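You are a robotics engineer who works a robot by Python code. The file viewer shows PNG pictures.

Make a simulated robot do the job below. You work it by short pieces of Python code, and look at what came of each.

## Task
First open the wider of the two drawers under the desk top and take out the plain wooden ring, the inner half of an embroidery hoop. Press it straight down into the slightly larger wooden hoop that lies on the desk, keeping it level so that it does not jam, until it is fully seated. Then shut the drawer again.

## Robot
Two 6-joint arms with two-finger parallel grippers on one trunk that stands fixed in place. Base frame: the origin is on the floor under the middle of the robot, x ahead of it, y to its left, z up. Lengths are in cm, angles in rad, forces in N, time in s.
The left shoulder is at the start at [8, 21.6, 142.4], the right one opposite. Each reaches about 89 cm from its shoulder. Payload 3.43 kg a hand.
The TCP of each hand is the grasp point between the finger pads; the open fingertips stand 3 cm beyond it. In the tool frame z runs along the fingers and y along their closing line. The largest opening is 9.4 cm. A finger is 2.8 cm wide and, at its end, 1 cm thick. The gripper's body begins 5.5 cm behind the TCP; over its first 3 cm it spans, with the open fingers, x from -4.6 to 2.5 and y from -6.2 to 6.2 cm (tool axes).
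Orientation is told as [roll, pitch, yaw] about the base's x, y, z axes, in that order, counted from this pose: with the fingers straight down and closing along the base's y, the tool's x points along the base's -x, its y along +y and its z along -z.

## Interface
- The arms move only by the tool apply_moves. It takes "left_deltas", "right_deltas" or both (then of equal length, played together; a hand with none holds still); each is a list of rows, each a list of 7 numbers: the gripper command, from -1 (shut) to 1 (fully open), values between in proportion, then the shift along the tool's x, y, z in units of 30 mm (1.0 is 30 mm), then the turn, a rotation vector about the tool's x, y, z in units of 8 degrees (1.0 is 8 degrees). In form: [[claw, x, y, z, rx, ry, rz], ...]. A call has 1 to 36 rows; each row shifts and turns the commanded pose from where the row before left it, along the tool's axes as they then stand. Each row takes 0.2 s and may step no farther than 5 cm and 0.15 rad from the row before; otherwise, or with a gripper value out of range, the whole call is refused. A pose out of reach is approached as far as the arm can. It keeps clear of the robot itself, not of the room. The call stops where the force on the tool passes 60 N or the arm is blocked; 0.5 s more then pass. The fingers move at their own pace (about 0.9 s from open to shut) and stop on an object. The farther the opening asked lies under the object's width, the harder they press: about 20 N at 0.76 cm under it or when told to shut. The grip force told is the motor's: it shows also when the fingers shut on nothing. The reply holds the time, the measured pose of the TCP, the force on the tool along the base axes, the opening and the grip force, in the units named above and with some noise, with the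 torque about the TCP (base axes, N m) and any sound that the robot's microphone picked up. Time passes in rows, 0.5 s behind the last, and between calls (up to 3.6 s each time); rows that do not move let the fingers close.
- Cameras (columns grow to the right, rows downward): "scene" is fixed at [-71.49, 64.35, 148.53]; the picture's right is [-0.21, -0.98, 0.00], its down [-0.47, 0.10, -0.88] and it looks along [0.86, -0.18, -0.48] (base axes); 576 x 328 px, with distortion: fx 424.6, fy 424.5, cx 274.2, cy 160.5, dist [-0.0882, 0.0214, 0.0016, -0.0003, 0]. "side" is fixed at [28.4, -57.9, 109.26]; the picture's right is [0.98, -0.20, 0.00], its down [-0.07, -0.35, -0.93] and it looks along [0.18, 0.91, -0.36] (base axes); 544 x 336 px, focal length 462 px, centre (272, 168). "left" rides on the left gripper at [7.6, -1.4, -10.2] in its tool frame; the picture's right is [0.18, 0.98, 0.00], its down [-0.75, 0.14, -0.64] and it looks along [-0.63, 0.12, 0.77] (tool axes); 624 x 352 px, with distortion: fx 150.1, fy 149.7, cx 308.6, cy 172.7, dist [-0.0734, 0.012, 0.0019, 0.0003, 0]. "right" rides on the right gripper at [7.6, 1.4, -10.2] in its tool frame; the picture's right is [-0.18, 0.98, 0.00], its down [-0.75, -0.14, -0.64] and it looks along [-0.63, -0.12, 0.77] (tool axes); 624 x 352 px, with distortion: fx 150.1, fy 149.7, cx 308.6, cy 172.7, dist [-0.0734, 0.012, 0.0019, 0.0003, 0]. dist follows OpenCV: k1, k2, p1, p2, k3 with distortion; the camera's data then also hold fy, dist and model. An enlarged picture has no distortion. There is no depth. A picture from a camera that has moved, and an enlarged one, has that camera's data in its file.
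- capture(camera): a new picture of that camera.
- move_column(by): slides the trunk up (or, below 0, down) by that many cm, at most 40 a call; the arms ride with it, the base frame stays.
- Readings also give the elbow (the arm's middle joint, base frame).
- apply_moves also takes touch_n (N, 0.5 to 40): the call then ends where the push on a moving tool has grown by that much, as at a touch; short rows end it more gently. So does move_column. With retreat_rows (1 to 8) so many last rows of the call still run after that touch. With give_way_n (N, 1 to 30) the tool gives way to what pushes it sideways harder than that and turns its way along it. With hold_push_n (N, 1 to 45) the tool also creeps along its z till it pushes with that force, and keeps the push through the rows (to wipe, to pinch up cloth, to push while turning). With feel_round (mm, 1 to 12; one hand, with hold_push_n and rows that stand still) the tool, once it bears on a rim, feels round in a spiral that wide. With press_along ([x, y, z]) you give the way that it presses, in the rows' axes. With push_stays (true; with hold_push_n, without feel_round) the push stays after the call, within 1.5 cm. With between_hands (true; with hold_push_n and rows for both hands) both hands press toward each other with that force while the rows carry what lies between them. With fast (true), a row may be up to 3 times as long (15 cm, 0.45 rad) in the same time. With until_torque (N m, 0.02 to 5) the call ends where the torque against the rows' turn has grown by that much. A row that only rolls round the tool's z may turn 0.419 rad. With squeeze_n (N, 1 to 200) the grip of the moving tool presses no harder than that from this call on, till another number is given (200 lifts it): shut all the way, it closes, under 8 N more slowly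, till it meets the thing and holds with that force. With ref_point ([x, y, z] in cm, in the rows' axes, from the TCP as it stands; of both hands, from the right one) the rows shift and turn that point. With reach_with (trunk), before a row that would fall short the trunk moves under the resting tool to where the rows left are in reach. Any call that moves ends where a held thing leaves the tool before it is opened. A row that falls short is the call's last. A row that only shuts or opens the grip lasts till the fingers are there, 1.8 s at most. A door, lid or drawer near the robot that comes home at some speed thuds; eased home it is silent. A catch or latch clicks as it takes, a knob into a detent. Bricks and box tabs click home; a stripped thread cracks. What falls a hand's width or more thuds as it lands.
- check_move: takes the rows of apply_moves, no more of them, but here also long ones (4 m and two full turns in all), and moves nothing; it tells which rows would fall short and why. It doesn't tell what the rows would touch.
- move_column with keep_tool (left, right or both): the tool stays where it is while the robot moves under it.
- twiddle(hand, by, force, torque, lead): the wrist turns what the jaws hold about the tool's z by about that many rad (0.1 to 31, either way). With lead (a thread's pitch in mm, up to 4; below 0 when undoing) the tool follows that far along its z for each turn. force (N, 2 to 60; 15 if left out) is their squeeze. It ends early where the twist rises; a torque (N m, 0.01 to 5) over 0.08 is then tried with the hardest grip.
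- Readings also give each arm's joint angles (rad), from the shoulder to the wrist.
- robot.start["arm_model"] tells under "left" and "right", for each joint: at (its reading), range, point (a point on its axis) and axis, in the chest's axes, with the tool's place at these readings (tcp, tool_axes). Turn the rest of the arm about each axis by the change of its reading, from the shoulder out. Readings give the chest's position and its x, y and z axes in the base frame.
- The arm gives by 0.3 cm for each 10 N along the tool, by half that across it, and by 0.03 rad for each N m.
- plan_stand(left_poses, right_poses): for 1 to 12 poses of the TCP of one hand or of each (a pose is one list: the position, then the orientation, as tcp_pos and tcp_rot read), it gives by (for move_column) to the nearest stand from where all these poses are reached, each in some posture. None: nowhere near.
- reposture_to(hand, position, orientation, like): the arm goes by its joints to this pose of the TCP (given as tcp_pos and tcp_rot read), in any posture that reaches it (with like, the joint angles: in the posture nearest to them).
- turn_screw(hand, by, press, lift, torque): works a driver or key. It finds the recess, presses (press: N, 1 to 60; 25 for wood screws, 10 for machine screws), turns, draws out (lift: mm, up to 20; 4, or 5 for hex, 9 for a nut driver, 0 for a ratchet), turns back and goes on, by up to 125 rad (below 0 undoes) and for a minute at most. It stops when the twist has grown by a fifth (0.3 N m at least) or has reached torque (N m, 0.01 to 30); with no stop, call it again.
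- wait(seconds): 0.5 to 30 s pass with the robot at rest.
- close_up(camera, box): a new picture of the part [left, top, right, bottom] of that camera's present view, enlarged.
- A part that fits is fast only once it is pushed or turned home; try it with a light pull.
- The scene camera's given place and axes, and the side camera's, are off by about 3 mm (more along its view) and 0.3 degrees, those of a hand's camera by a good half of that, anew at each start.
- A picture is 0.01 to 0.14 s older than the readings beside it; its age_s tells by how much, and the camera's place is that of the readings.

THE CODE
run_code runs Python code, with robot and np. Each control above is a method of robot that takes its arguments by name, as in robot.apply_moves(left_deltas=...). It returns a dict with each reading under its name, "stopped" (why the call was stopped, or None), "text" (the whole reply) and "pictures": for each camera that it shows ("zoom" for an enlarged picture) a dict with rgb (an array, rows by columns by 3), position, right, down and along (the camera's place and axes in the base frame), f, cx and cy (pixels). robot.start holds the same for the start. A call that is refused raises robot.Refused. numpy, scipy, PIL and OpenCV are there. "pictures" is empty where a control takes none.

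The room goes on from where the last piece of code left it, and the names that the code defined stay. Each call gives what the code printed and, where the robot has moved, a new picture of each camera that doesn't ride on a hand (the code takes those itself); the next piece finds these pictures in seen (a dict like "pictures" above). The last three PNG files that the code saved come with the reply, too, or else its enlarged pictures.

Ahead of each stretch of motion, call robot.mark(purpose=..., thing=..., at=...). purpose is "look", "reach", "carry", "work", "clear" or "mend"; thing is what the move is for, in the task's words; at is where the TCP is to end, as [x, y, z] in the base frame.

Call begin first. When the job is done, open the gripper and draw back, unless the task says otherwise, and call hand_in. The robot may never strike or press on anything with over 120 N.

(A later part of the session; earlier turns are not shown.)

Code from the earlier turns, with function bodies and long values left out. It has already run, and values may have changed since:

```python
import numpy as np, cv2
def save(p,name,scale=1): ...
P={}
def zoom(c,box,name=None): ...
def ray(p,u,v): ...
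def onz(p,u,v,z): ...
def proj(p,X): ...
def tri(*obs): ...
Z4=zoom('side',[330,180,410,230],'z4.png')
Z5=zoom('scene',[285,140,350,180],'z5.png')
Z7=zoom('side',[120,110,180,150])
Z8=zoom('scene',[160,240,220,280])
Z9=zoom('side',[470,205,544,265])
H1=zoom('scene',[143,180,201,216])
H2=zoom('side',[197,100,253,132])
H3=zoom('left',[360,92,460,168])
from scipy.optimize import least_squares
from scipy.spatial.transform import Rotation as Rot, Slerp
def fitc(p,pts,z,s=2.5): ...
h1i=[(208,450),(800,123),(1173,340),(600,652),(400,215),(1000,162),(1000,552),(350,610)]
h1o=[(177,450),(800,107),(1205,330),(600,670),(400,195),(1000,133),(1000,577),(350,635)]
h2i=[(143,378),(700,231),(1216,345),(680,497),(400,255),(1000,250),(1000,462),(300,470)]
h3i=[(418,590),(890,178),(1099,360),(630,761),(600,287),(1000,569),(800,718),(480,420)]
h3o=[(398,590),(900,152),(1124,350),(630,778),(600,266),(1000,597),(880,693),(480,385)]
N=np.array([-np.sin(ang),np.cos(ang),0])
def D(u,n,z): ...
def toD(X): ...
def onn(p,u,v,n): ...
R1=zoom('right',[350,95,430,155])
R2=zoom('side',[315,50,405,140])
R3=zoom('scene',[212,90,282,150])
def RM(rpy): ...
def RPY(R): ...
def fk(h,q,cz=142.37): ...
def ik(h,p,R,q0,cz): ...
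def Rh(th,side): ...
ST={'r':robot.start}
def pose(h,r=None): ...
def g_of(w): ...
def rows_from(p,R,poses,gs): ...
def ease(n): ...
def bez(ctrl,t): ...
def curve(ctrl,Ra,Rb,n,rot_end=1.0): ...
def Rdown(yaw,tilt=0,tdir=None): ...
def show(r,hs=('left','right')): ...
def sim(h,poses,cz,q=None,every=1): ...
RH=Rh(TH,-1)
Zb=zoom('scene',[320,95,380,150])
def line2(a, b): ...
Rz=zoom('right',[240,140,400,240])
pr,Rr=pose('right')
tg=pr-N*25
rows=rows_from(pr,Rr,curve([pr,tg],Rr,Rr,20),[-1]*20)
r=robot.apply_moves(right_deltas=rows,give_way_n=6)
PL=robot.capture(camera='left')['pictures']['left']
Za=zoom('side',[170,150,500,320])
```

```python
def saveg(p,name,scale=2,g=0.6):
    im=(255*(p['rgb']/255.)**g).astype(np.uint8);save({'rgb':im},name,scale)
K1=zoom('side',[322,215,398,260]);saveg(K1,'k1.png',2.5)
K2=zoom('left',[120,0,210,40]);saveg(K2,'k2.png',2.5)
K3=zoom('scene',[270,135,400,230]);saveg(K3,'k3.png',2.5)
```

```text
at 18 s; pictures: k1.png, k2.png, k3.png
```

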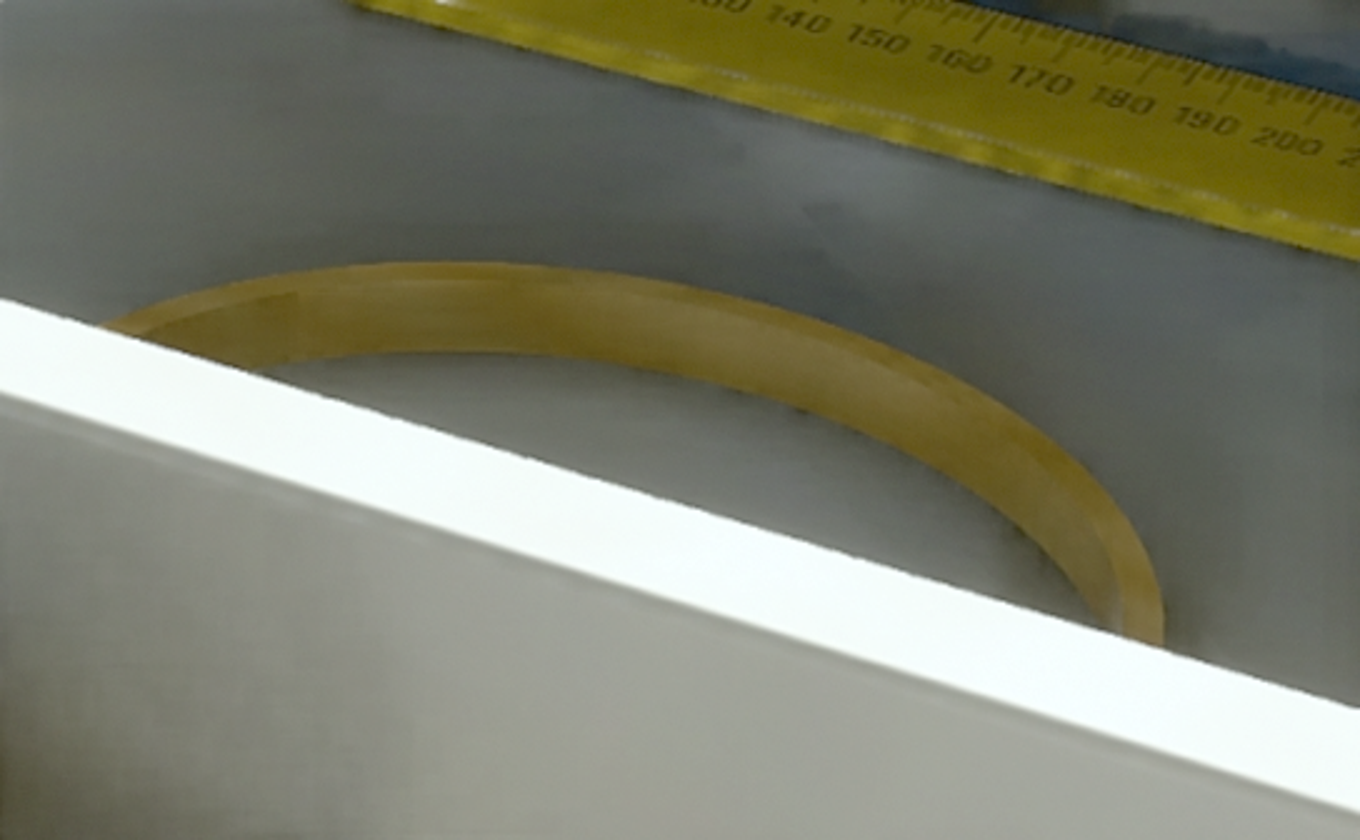

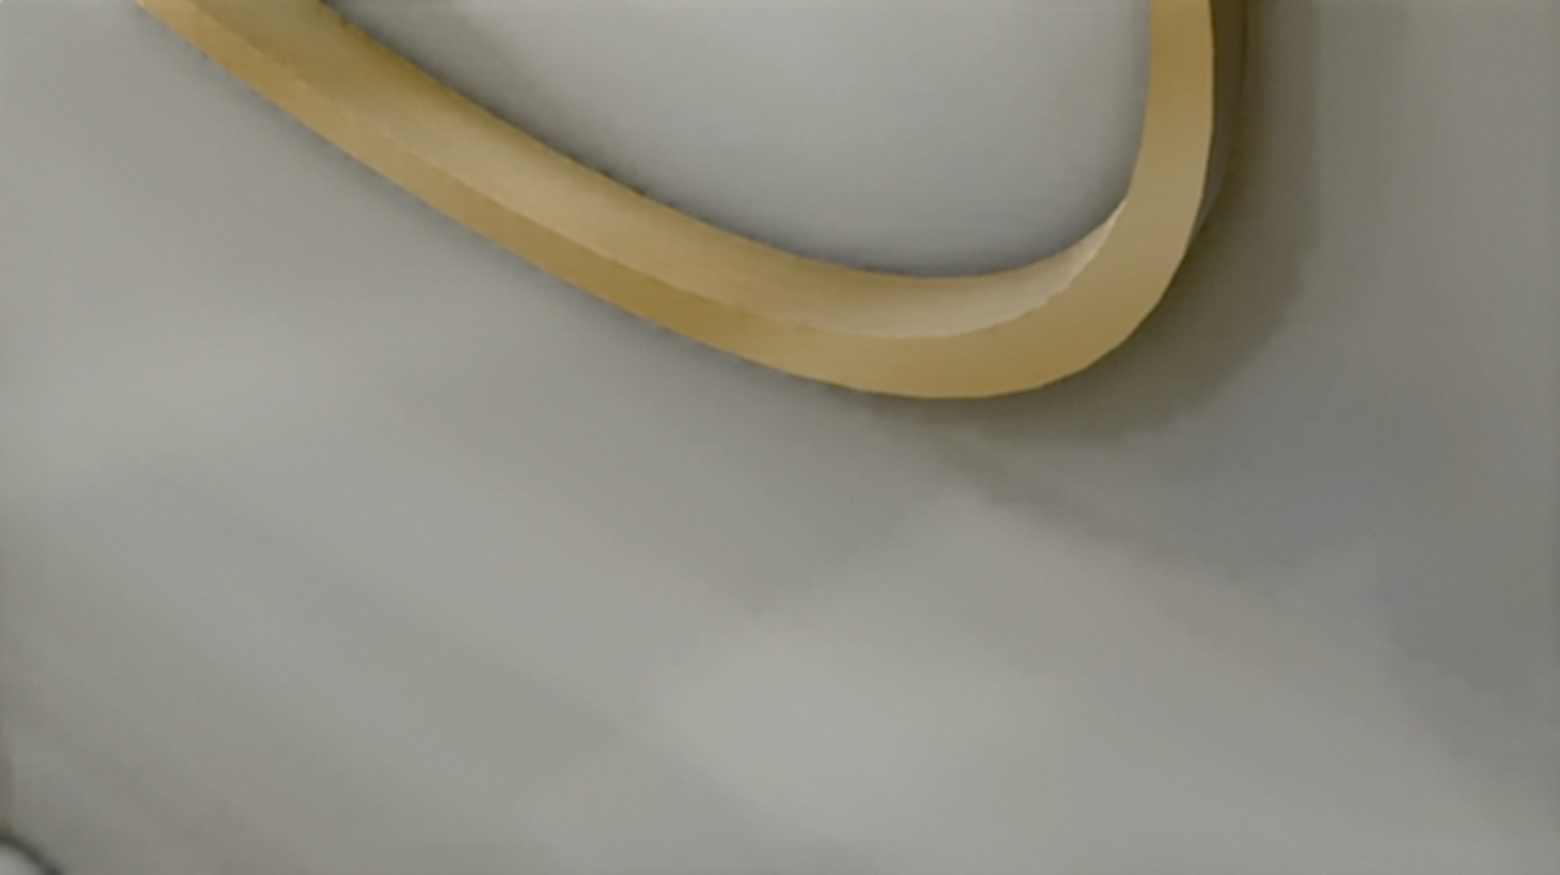

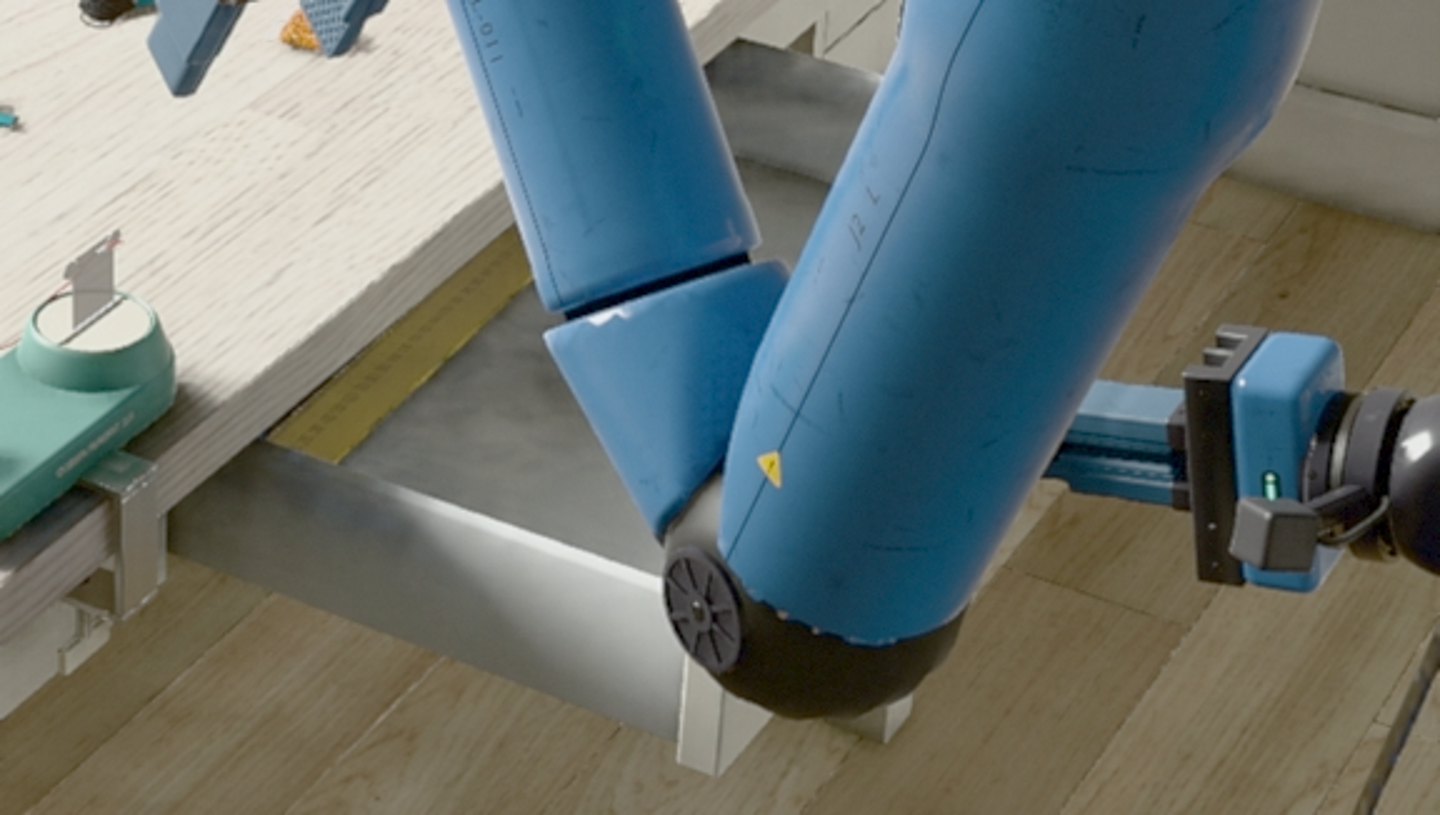

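```python
k1o=[(105,324),(250,279),(450,261),(700,287),(900,353),(1050,439),(1135,535),(1164,630)]
k1b=[(260,370),(450,350),(700,380),(900,452),(1050,560),(1100,625)]
k2o=[(140,5),(400,187),(700,343),(950,398),(1120,345),(1195,225),(1213,50)]
k2i=[(400,140),(700,297),(920,337),(1050,298),(1128,195),(1151,50)]
for z in [64.5,65,65.5,66]:
    for p,pts in [(K1,k1o),(K1,k1b),(K2,k2o),(K2,k2i)]:
        c,e=fitc(p,pts,z);print(z,c,toD([c[0],c[1],z]),round(e,3))
print('front top',toD(onn(Za,168/2.5,285/2.5,-20.5)),toD(onn(Za,1203/2.5,603/2.5,-20.5)),toD(onz(Za,1208/2.5,580/2.5,72.0)))
```

```text
64.5 [58.144 13.262  6.375] [71.282 -8.053 64.5  ] 0.035
64.5 [57.53  11.822  5.864] [71.871 -9.503 64.5  ] 0.031
64.5 [58.024 12.376  6.462] [71.826 -8.762 64.5  ] 0.007
64.5 [58.095 12.451  5.944] [71.823 -8.659 64.5  ] 0.022
65 [57.812 12.467  6.303] [71.612 -8.849 65.   ] 0.035
65 [57.205 11.043  5.799] [ 72.195 -10.283  65.   ] 0.031
65 [57.7   12.709  6.347] [71.361 -8.757 65.   ] 0.007
65 [57.77  12.782  5.838] [71.359 -8.656 65.   ] 0.022
65.5 [57.48  11.672  6.232] [71.942 -9.645 65.5  ] 0.035
65.5 [56.879 10.264  5.733] [ 72.518 -11.063  65.5  ] 0.03
65.5 [57.376 13.042  6.231] [70.897 -8.752 65.5  ] 0.007
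65.5 [57.445 13.114  5.731] [70.894 -8.653 65.5  ] 0.022
66 [57.147 10.877  6.161] [ 72.272 -10.44   66.   ] 0.034
66 [56.554  9.485  5.668] [ 72.841 -11.842  66.   ] 0.03
66 [57.052 13.376  6.115] [70.432 -8.747 66.   ] 0.007
66 [57.12  13.446  5.625] [70.43  -8.649 66.   ] 0.021
front top [ 47.711 -20.5    72.261] [ 92.722 -20.5    72.441] [ 92.448 -18.293  72.   ]
at 18 s; pictures: none, as the robot has not moved
```

```python
F1=zoom('left',[255,115,365,175]);saveg(F1,'f1.png',2.5);F1r=robot.capture(camera='left')
for nm,(p,u,v) in dict(rackA=(R3,272/2,650/2),rackB=(R3,350/2,610/2),rackC=(R3,5/2,585/2),cabA=(P['scene'],123,173),cabB=(P['scene'],186,141),lamp=(P['scene'],87,181)).items():
    X=onz(p,u,v,75);print(nm,X,toD(X),np.hypot(X[0]-8,X[1]-21.6))
pl,Rl=pose('left');YAW=np.radians(44.8);RG=Rdown(YAW)
pg=D(77.6,-8.8,72.5)
Lp=curve([pl,D(68,-3,86),D(77.6,-8.8,80),pg],Rl,RG,16,0.92)
q=sim('left',Lp,116.9,every=2)
lr=rows_from(pl,Rl,Lp,np.linspace(g_of(5.9),g_of(3),16))
print(robot.check_move(left_deltas=lr)['text'])
```

```text
rackA [71.385 55.271 75.   ] [50.804 30.944 75.   ] 71.77327948843715
rackB [73.883 52.282 75.   ] [54.685 30.61  75.   ] 72.67713444495585
rackC [78.409 64.109 75.   ] [49.482 42.155 75.   ] 82.24646251200168
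cabA [61.024 89.354 75.   ] [19.318 47.608 75.   ] 86.03574751377501
cabB [81.596 67.234 75.   ] [49.51  46.618 75.   ] 86.595394700506
lamp [ 58.081 100.905  75.   ] [ 9.048 53.659 75.   ] 93.79424328561494
0 [51.489  2.552 88.098] [ 0.28   0.235  0.     2.243 -0.032 -1.9    0.044] 0.0 elb [ 35.832 -27.264  82.541] wr [ 46.652  -7.555 105.265]
2 [56.336  0.815 87.269] [ 0.136  0.28   0.     2.164 -0.118 -1.937  0.186] 0.0 elb [ 38.216 -26.964  83.123] wr [ 52.194  -8.422 105.095]
4 [62.292 -1.509 85.797] [-0.014  0.349  0.     2.025 -0.181 -1.97   0.371] 0.0 elb [ 41.402 -26.695  84.146] wr [ 59.064  -9.42  104.432]
6 [68.051 -3.986 83.646] [-0.131  0.429  0.     1.838 -0.189 -1.981  0.57 ] 0.0 elb [ 44.644 -26.528  85.515] wr [ 65.797 -10.192 103.054]
8 [72.662 -6.168 80.95 ] [-0.203  0.504  0.     1.635 -0.149 -1.962  0.754] 0.0 elb [ 47.338 -26.334  86.987] wr [ 71.302 -10.441 100.954]
10 [75.671 -7.72  78.01 ] [-0.236  0.565  0.     1.443 -0.085 -1.92   0.899] 0.0 elb [ 49.21  -25.974  88.295] wr [ 75.028 -10.04   98.368]
12 [77.148 -8.536 75.251] [-0.241  0.607  0.     1.283 -0.022 -1.87   0.994] 0.0 elb [ 50.284 -25.444  89.275] wr [77.003 -9.129 95.742]
14 [77.576 -8.785 73.153] [-0.241  0.617  0.     1.2    0.    -1.817  1.023] 0.0 elb [ 50.52  -25.301  89.514] wr [77.575 -8.783 93.653]
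15 [77.6 -8.8 72.5] [-0.241  0.615  0.     1.183  0.    -1.798  1.023] 0.0 elb [ 50.475 -25.341  89.462] wr [77.599 -8.798 93.   ]
every row is in reach
at 18 s; pictures: scene, side, f1.png
```

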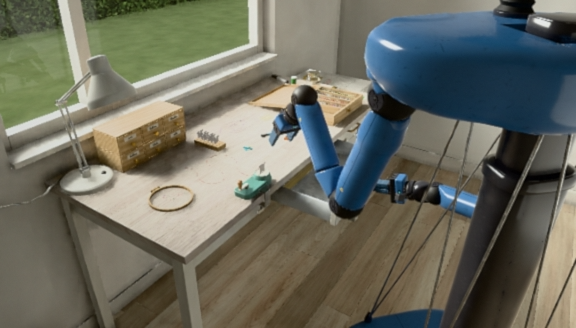

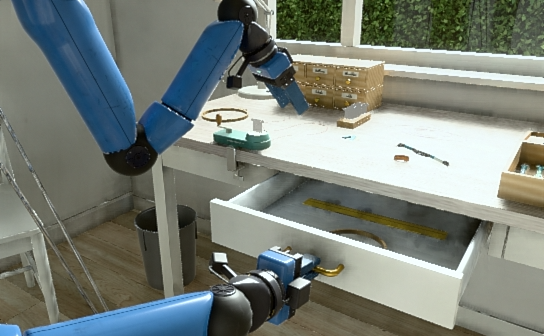

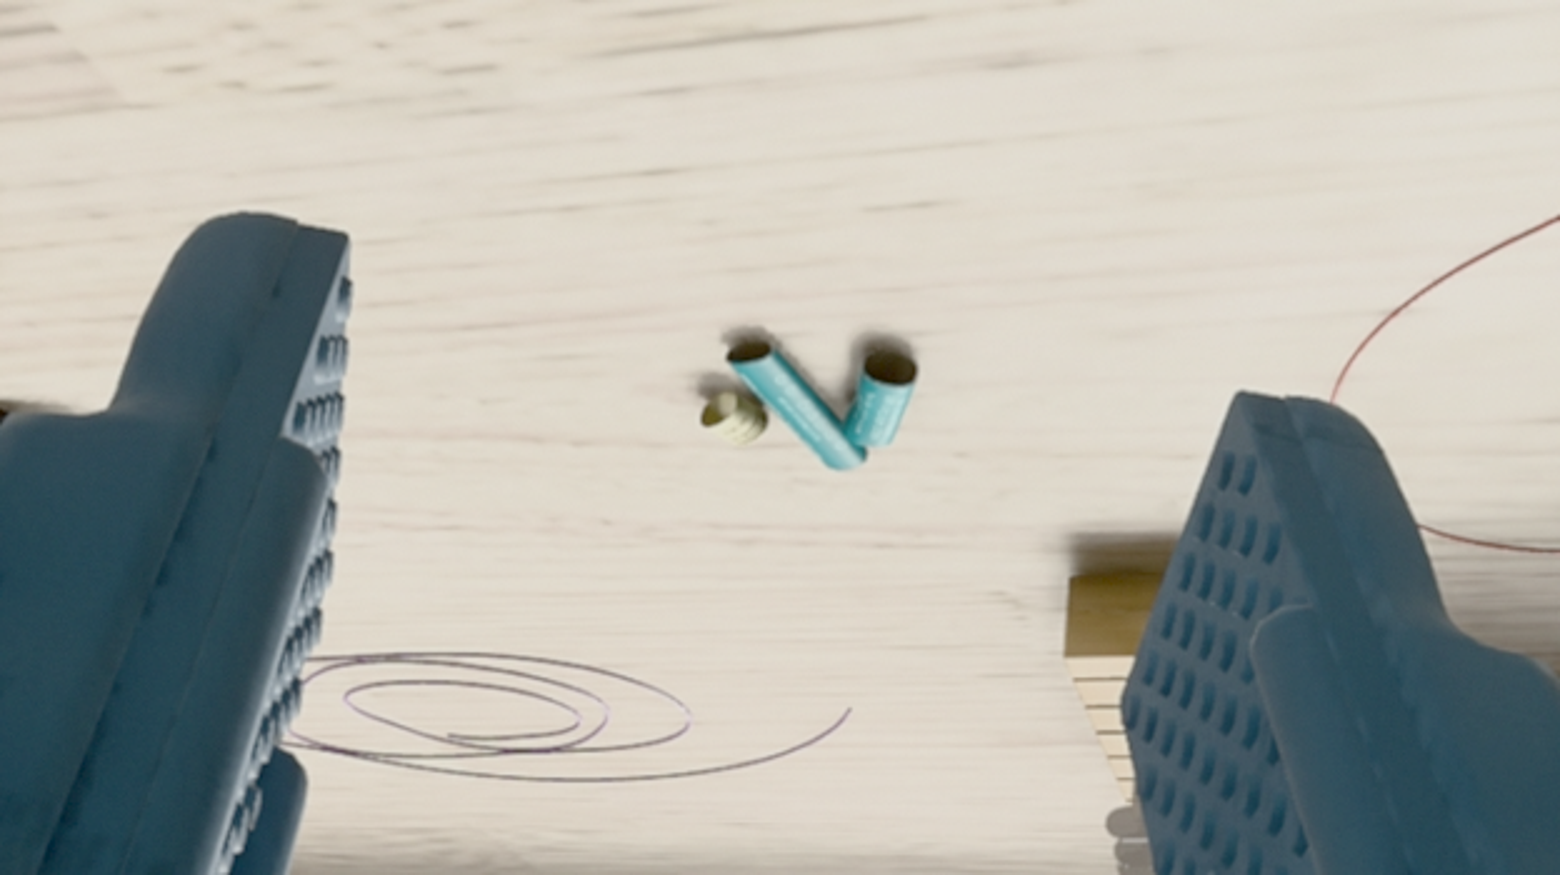

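```python
robot.mark(purpose='reach',thing='plain wooden ring',at=[float(x) for x in D(77.6,-8.8,67.5)])
r=robot.apply_moves(left_deltas=lr);show(r)
PL=robot.capture(camera='left')['pictures']['left'];saveg(PL,'left.png',2,0.8)
def zoomr(c,box):
    r=robot.close_up(camera=c,box=box);p=dict(r['pictures']['zoom']);p['r']={k:v for k,v in r.items() if k!='pictures'};return p
G1=zoomr('left',[280,55,430,195]);saveg(G1,'g1.png',2.5,0.8);print({k:v for k,v in G1.items() if k!='rgb'})
G2=zoomr('side',[330,190,420,260]);saveg(G2,'g2.png',2.5)
```

```text
stopped: None t 21.6 chest [0.04, -0.07, 116.87]
left [62.04, 8.09, 72.46] D [77.697 -8.933 72.46 ] [0.0, -0.007, 0.779] F [-0.5, 0.8, 0.5] T [-0.01, 0.01, -0.01] open 2.98 0.1 [-0.246, 0.609, 0.0, 1.194, -0.007, -1.798, 1.026]
right [45.72, 2.68, 67.76] D [ 70.036 -24.325  67.76 ] [1.368, -0.004, -0.794] F [5.1, -2.2, 0.7] T [-0.15, -0.01, -0.15] open 0.98 20.6 [-0.412, -0.246, 0.0, 1.653, 1.431, -0.358, 0.068]
{'position': array([57.55,  1.6 , 82.56]), 'right': array([-0.822,  0.569,  0.   ]), 'down': array([0.434, 0.626, 0.647]), 'along': array([ 0.368,  0.532, -0.762]), 'f': 343.4, 'cx': 194.3, 'cy': 296.9, 'age_s': 0.044, 'r': {'stopped': None, 'text': '2.29 times; it has an f, cx and cy of its own', '2.29 times; it has an f, cx and cy of its own': ''}}
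at 22 s; pictures: scene, side, left.png, g1.png, g2.png
```

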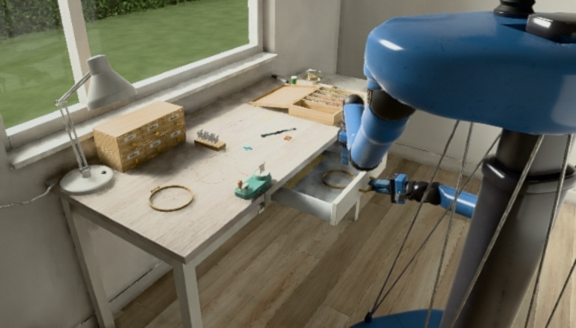

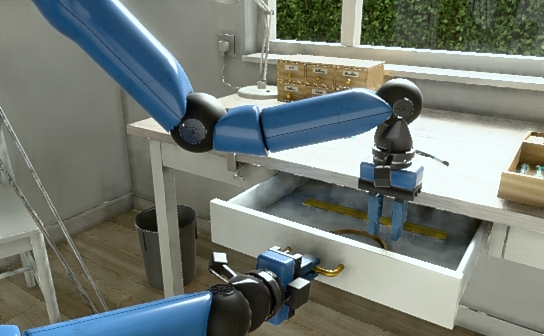

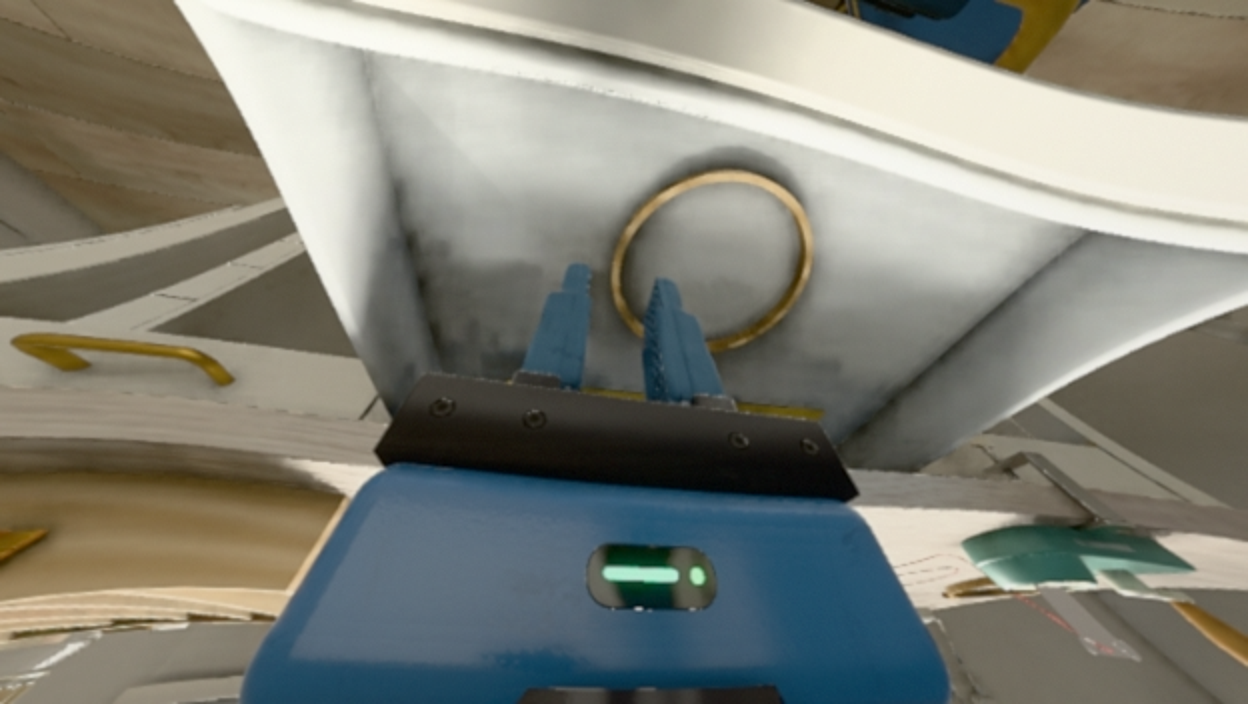

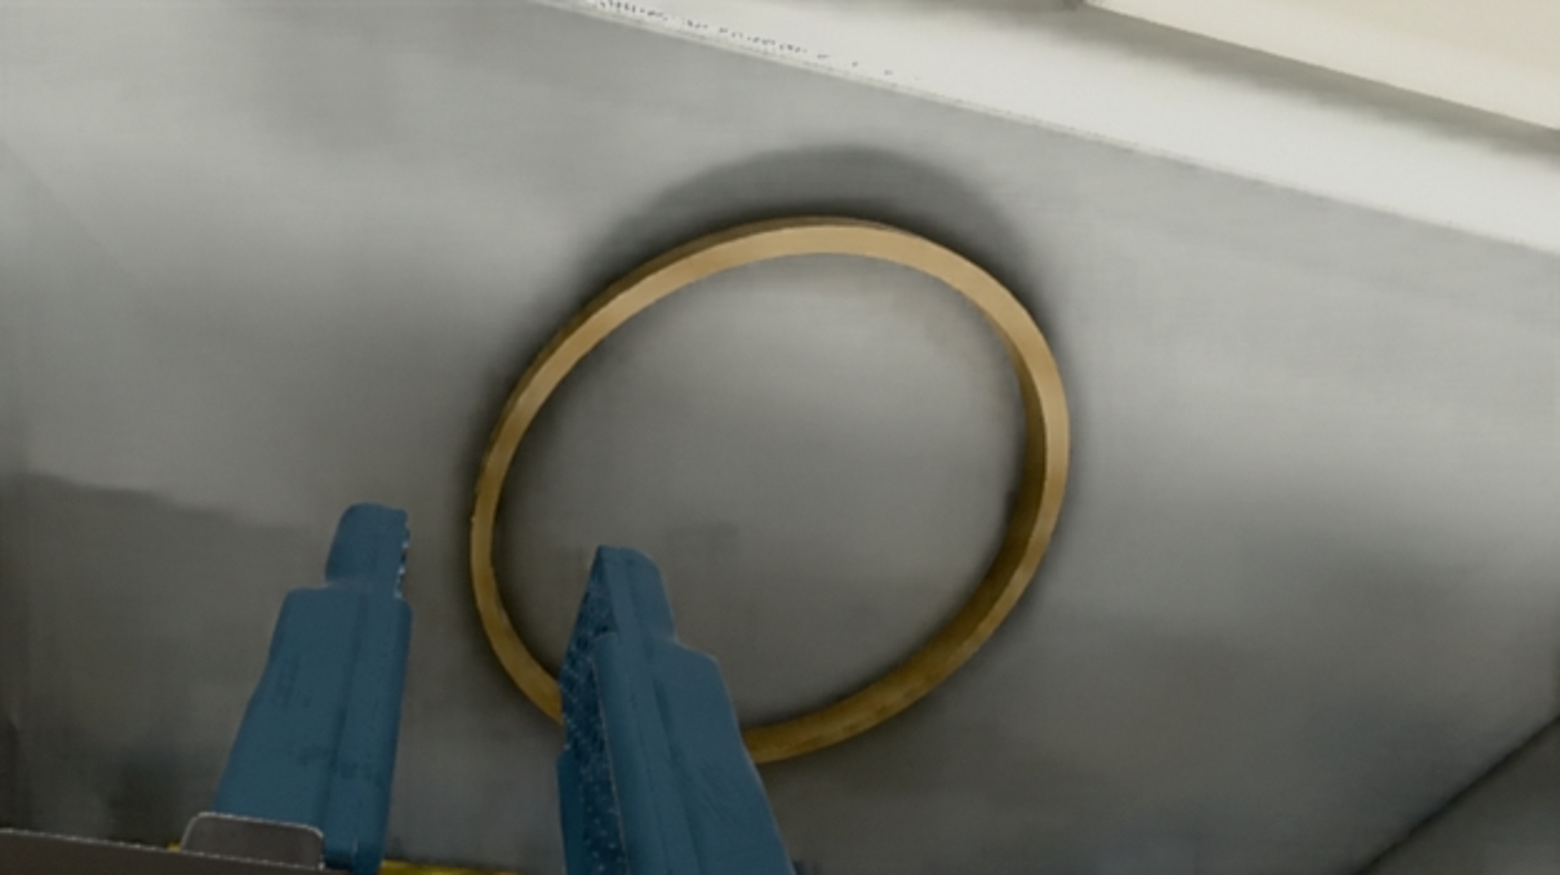

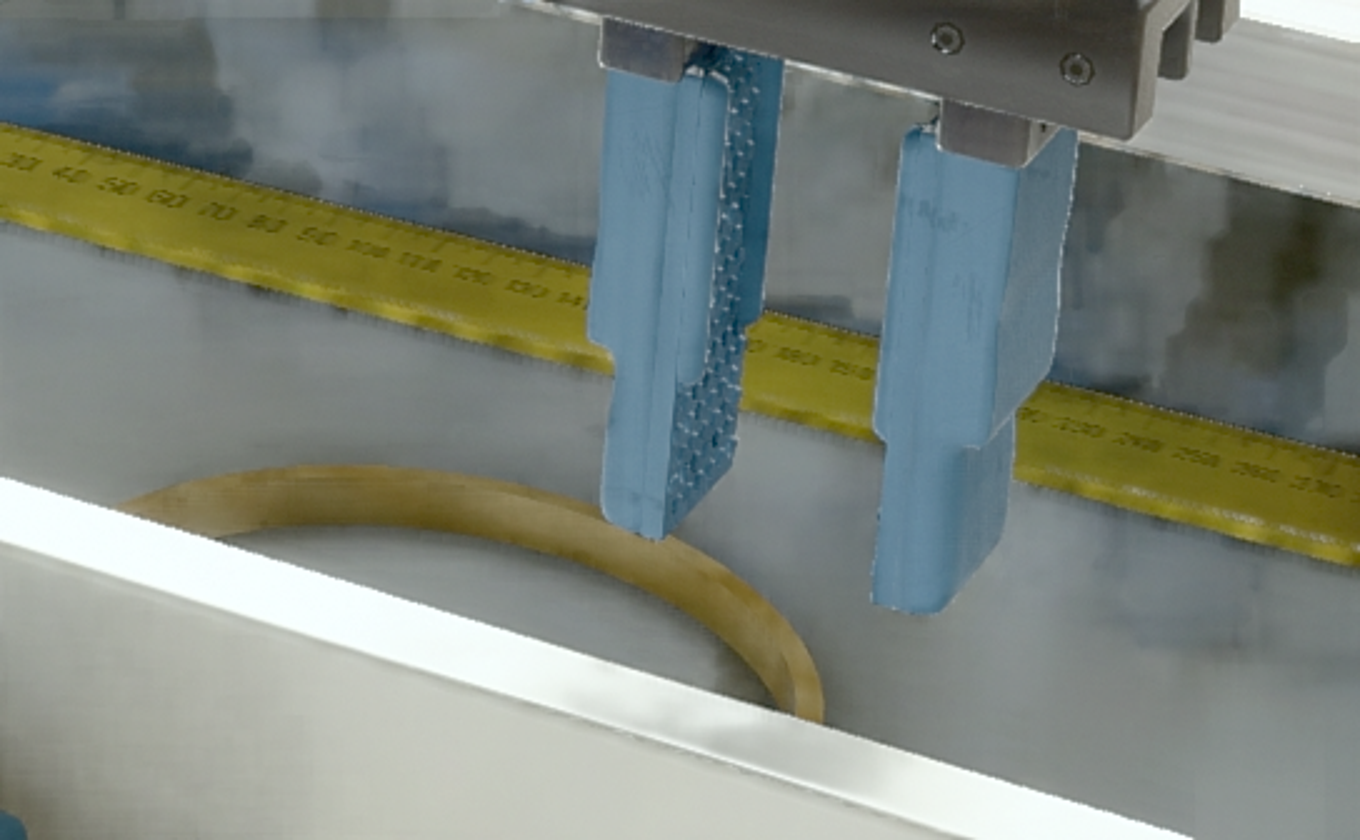

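```python
def avgpose(h,n=8):
    rs=[robot.capture(camera=h) for _ in range(n)]
    return rs
rs=avgpose('left',4)
print(rs[0].keys()); print([x['pictures']['left']['position'] for x in rs],[x['pictures']['left']['along'] for x in rs])
G3=zoomr('scene',[315,152,365,194]);saveg(G3,'g3.png',2.5)
G4=zoomr('left',[275,120,350,170]);saveg(G4,'g4.png',2.5)
rG=ST['r']
```

```text
dict_keys(['stopped', 'text', 'taken', 'pictures'])
[array([57.55,  1.6 , 82.56]), array([57.55,  1.6 , 82.56]), array([57.55,  1.6 , 82.56]), array([57.55,  1.6 , 82.56])] [array([ 0.368,  0.532, -0.762]), array([ 0.368,  0.532, -0.762]), array([ 0.368,  0.532, -0.762]), array([ 0.368,  0.532, -0.762])]
at 22 s; pictures: g3.png, g4.png
```

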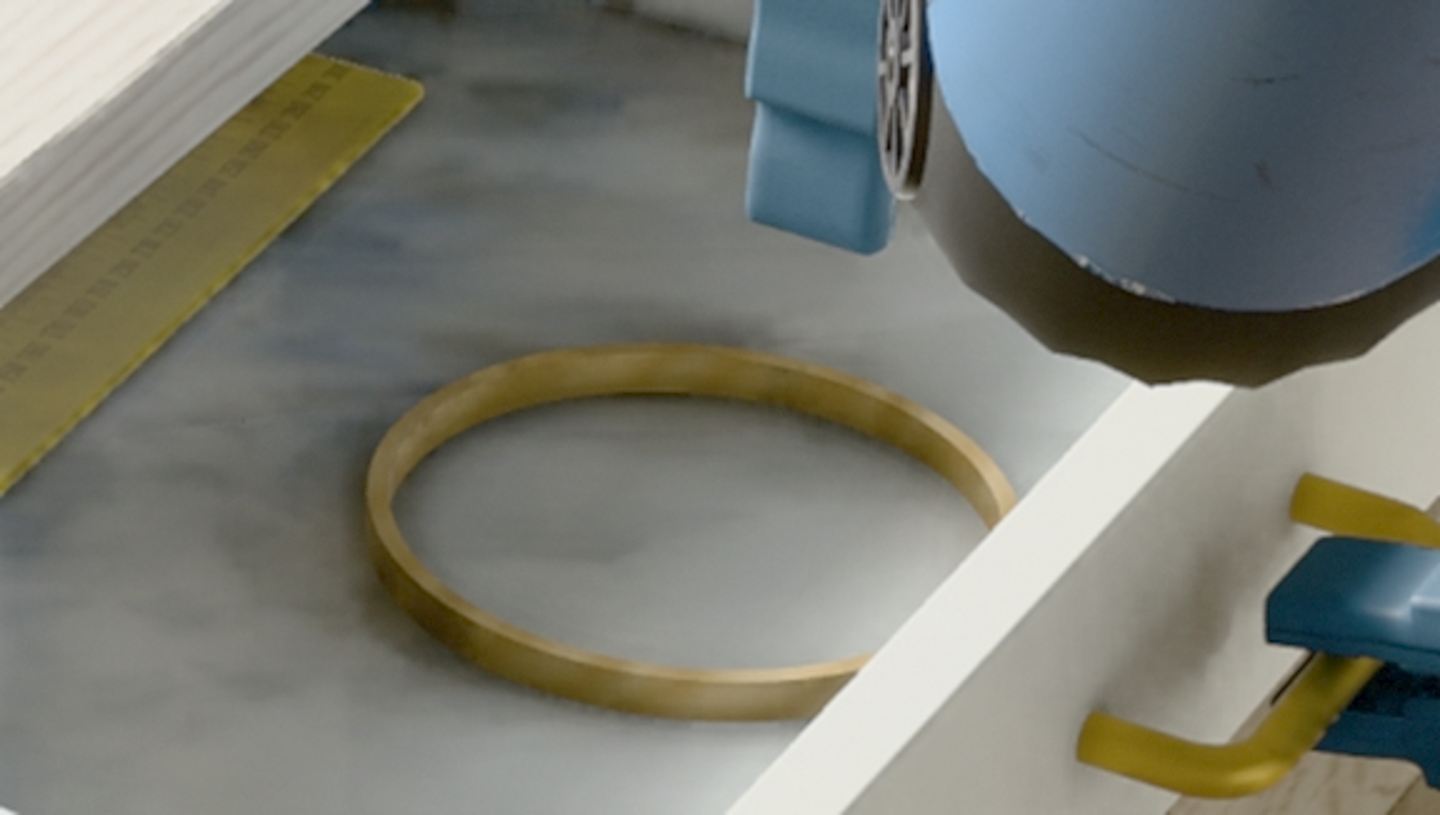

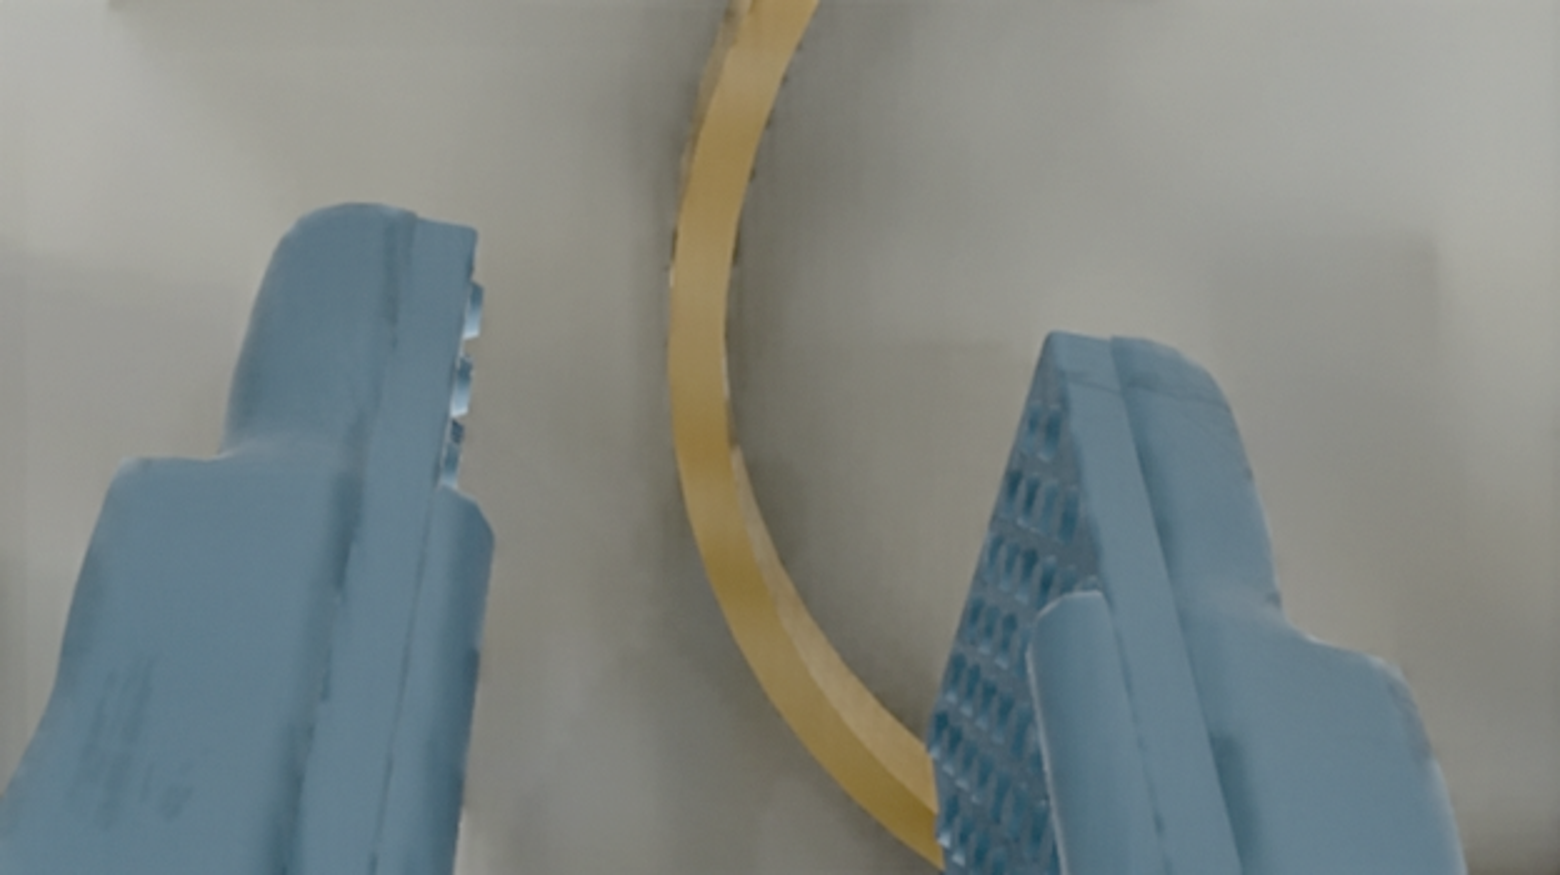

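```python
def camR(p):
    M=np.stack([p['right'],p['down'],p['along']],1);u,_,vt=np.linalg.svd(M);return u@vt
pl,Rl=pose('left',rG)
CT=Rl.T@(G1['position']-pl);CR=Rl.T@camR(G1);print(CT,CR.T)
p0,R0l=pose('left',robot.start);print(R0l.T@(H3['position']-p0),(R0l.T@camR(H3)).T)
def toolof(p):
    R=camR(p)@CR.T;return p['position']-R@CT,R
def corr(p,e):
    q={k:v for k,v in p.items()};R=camR(p);q['position']=p['position']+R@e[:3];R=R@Rot.from_rotvec(e[3:6]).as_matrix()
    q['right'],q['down'],q['along']=R.T;return q
def circ(c,rad,n=None,t=None):
    t=np.linspace(0,2*np.pi,721) if t is None else t
    X=np.stack([rad*np.cos(t),rad*np.sin(t),0*t],1)
    if n is not None: X=Rot.from_rotvec([n[0],n[1],0]).apply(X)
    return X+c
def cdist(p,c,rad,pts,n=None):
    Q=proj(p,circ(c,rad,n));pts=np.array(pts,float)
    i=np.argmin(((Q[None,:-1]-pts[:,None])**2).sum(2),1);T=Q[i+1]-Q[i];T/=np.linalg.norm(T,axis=1)[:,None]
    d=pts-Q[i];return d[:,0]*T[:,1]-d[:,1]*T[:,0]
s=2.5;A=lambda x:np.array(x,float)/s
g1o=[(820,224),(1069,440),(471,540),(770,762),(950,676),(1000,279),(620,296),(520,690),(1040,565)]
g1i=[(820,253),(1046,440),(491,540),(620,322),(980,307),(530,420)]
g3o=[(660,343),(366,495),(730,683),(500,634),(900,396),(470,376),(1000,470)]
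g3b=[(660,393),(500,418),(900,449)]
g3ob=[(730,720),(500,678)]
circobs=[('side',K1,'ring','o',0,A(k1o)),('side',K1,'ring','i',1,A(k1b)),('left',K2,'ring','o',0,A(k2o)),('left',K2,'ring','i',0,A(k2i)),
 ('left',G1,'ring','o',0,A(g1o)),('left',G1,'ring','i',0,A(g1i)),('scene',G3,'ring','o',0,A(g3o)),('scene',G3,'ring','i',1,A(g3b)),('scene',G3,'ring','o',1,A(g3ob)),
 ('left',G4,'ring','o',0,A([(668,350),(760,685),(900,838)])),
 ('scene',H1,'hoop','o',0,A(h1o)),('scene',H1,'hoop','i',0,A(h1i[:4])),('side',H2,'hoop','i',0,A(h2i[:4])),('left',H3,'hoop','i',0,A(h3i[:4])),('left',H3,'hoop','o',0,A(h3o))]
pr0,Rr0=pose('right',robot.start)
# finger corners: cam, picture, tool pose, opening, (sx,sy), px
fobs=[('left',F1,toolof(F1),5.9,(1,-1),A((349,233))),('left',F1,toolof(F1),5.9,(1,1),A((1237,390))),('left',F1,toolof(F1),5.9,(-1,1),A((1121,700))),
 ('left',G4,toolof(G4),2.98,(1,-1),A((477,228))),('left',G4,toolof(G4),2.98,(1,1),A((1048,331))),('left',G4,toolof(G4),2.98,(-1,1),A((927,735))),
 ('side',G2,(pl,Rl),2.98,(1,1),A((662,541))),('side',G2,(pl,Rl),2.98,(-1,1),A((733,468))),('side',G2,(pl,Rl),2.98,(1,-1),A((872,602))),
 ('side',R2,(pr0,Rr0),9.4,(1,1),np.array((333,491))/2),('side',R2,(pr0,Rr0),9.4,(-1,1),np.array((456,485))/2)]
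ptobs=[[('scene',H1,A((547,357))),('side',H2,A((838,371))),('left',H3,A((744,595)))],[('scene',H1,A((774,212))),('side',H2,A((1126,421))),('left',H3,A((543,691)))],
 [('side',Z7,(146/2,250/2)),('scene',Z8,(496/2,278/2))],[('side',Z9,(443/2,550/2)),('scene',Z5,(785/2,185/2))]]
X0=[tri(*[(p,*uv) for c,p,uv in o])[0] for o in ptobs]
def unpack(x): return dict(scene=x[0:6],side=x[6:12],left=x[12:18],ring=x[18:24],hoop=x[24:30],fing=x[30:33],pts=x[33:].reshape(-1,3))
def sig(c,p,X,floor=0.03):
    return max(0.6,floor*p['f']/((X-p['position'])@p['along']))
def res(x,verbose=False):
    a=unpack(x);out=[]
    for c,k in (('scene',1),('side',1),('left',.6)): out.append(a[c]/(k*np.array([.3,.3,.6,.0052,.0052,.0052])))
    out.append((a['fing']-[1.3,3.0,0.05])/[.2,.1,.1]);out.append([(a['hoop'][5]-.9)/.03])
    for c,p,o,io,b,pts in circobs:
        g=a[o];ce=np.array([g[0],g[1],g[2]-b*g[5]]);d=cdist(corr(p,a[c]),ce,g[3] if io=='o' else g[4],pts)/sig(c,p,ce,0.08 if (p is K2 or p is H3) else 0.04);out.append(d)
        if verbose: print(c,o,io,d.round(1))
    for c,p,(tp,tR),w,(sx,sy),uv in fobs:
        X=tp+tR@[sx*a['fing'][0],sy*(w/2+a['fing'][2]),a['fing'][1]];d=(proj(corr(p,a[c]),X)[0]-uv)/sig(c,p,X,.02 if c=='left' else .05);out.append(d)
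        if verbose: print(c,'f',d.round(1))
    for o,X in zip(ptobs,a['pts']):
        for c,p,uv in o:
            d=(proj(corr(p,a[c]),X)[0]-uv)/sig(c,p,X,.06);out.append(d)
            if verbose: print(c,'pt',d.round(1))
    return np.concatenate(out)
x0=np.r_[np.zeros(18),57.75,12.6,65,6.33,5.85,.9,41,73.2,75.8,6.88,6.42,.9,1.3,3,.05,np.ravel(X0)]
sol=least_squares(res,x0,x_scale='jac');res(sol.x,True);CAL=unpack(sol.x);sd=unpack(np.sqrt(np.diag(np.linalg.inv(sol.jac.T@sol.jac))))
np.set_printoptions(precision=4)
for k in CAL: print(k,CAL[k],'+-',sd[k])
np.set_printoptions(precision=3)
```

```text
[  7.684  -1.464 -10.154] [[ 0.185  0.983 -0.002]
 [-0.754  0.141 -0.642]
 [-0.631  0.12   0.767]]
[  7.549  -1.428 -10.209] [[ 0.186  0.983 -0.   ]
 [-0.754  0.143 -0.642]
 [-0.631  0.119  0.767]]
side ring o [ 0.5 -0.2 -0.4 -0.6  0.2 -0.1  0.4  0.3]
side ring i [ 0.2 -0.5 -0.3  0.1  0.3 -0.9]
left ring o [ 0.3  0.3  0.2  0.3  0.1 -0.1 -0.2]
left ring i [ 0.5 -0.  -0.  -0.2 -0.5 -0.5]
left ring o [-0.4  0.8 -0.1 -0.2 -0.1 -1.5  0.9 -0.8 -0.6]
left ring i [ 0.1  0.4  0.  -0.6  0.8 -0.4]
scene ring o [-0.2 -0.   0.2  0.7  0.3  0.4  0.2]
scene ring i [ 0.4  1.3 -0.4]
scene ring o [ 1.4 -0.9]
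left ring o [ 0.2 -0.1  0.4]
scene hoop o [ 0.7 -0.2  0.3  0.2  0.1 -0.3 -0.9 -0.1]
scene hoop i [-0.2 -0.3  0.2 -0.3]
side hoop i [0.4 0.1 0.  0. ]
left hoop i [-0.2 -0.  -0.3  0.4]
left hoop o [ 0.  -0.1 -0.1 -0.2 -0.1 -0.4 -0.1  0.2]
left f [-0.1 -0.2]
left f [-0.1  0.1]
left f [-0.7  1.7]
left f [0.1 0.2]
left f [ 0.2 -0.2]
left f [ 0.7 -2.2]
side f [-0.  -0.1]
side f [ 0.  -1.1]
side f [-0.1  0. ]
side f [0.  0.2]
side f [ 0.3 -0. ]
scene pt [0.5 0.2]
side pt [0.3 0.2]
left pt [0.6 0.2]
scene pt [0.4 0.2]
side pt [0.2 0. ]
left pt [0.4 0.2]
side pt [ 0.1 -0.2]
scene pt [0.1 0.2]
side pt [ 0.2 -0.4]
scene pt [0.1 0.4]
scene [-0.0094  0.1266  0.3074  0.0001 -0.0049 -0.0038] +- [0.241  0.2129 0.2625 0.0014 0.0015 0.0016]
side [ 0.0939 -0.1747 -0.0669  0.0009 -0.0003  0.0001] +- [0.1175 0.1482 0.1322 0.0016 0.0013 0.0012]
left [-0.0246  0.0101  0.2336 -0.0001 -0.001  -0.0039] +- [0.0336 0.0497 0.078  0.0022 0.0021 0.0015]
ring [57.9405 12.6829 65.1026  6.3724  5.936   0.8834] +- [0.03   0.0389 0.0886 0.0163 0.019  0.0232]
hoop [41.0688 73.5061 75.8673  6.8554  6.4207  0.9   ] +- [0.085  0.1022 0.1366 0.0237 0.0199 0.03  ]
fing [1.3693 2.9955 0.0958] +- [0.0111 0.0791 0.013 ]
pts [[43.1923 75.5928 75.0613]
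 [46.3083 72.5315 75.0694]
 [13.56   69.9458 74.9602]
 [82.7971  7.6527 63.2154]] +- [[0.097  0.1176 0.1489]
 [0.0978 0.1094 0.1469]
 [0.1045 0.1172 0.1461]
 [0.0941 0.0746 0.1179]]
at 22 s; pictures: none, as the robot has not moved
```

```python
pl,Rl=pose('left');rc=CAL['ring']
tg=np.array([rc[0],rc[1],67.6])-6.07*RG[:,1]
rows=rows_from(pl,Rl,curve([pl,tg+[0,0,2.5],tg],Rl,RG,6),np.linspace(g_of(2.6),g_of(2.0),6))
robot.mark(purpose='reach',thing='plain wooden ring',at=[float(x) for x in tg])
r=robot.apply_moves(left_deltas=rows);show(r,['left']);print(tg)
J1=zoomr('left',[280,30,450,185]);saveg(J1,'g1.png',2.5,0.8)
J3=zoomr('scene',[315,152,365,194]);saveg(J3,'g3.png',2.5)
J2=zoomr('side',[330,205,410,260]);saveg(J2,'g2.png',2.5);rJ=r
pl,Rl=pose('left');print(Rl.T@(J1['position']-pl))
```

```text
stopped: None t 24.0 chest [0.04, -0.08, 116.87]
left [62.05, 8.64, 67.75] D [77.314 -8.538 67.75 ] [0.001, 0.005, 0.779] F [0.6, -0.6, 1.0] T [0.0, 0.01, 0.0] open 1.91 0.0 [-0.236, 0.609, 0.0, 1.045, 0.002, -1.656, 1.018]
[62.218  8.376 67.6  ]
[  7.705  -1.708 -10.183]
at 24 s; pictures: scene, side, g1.png, g3.png, g2.png
```

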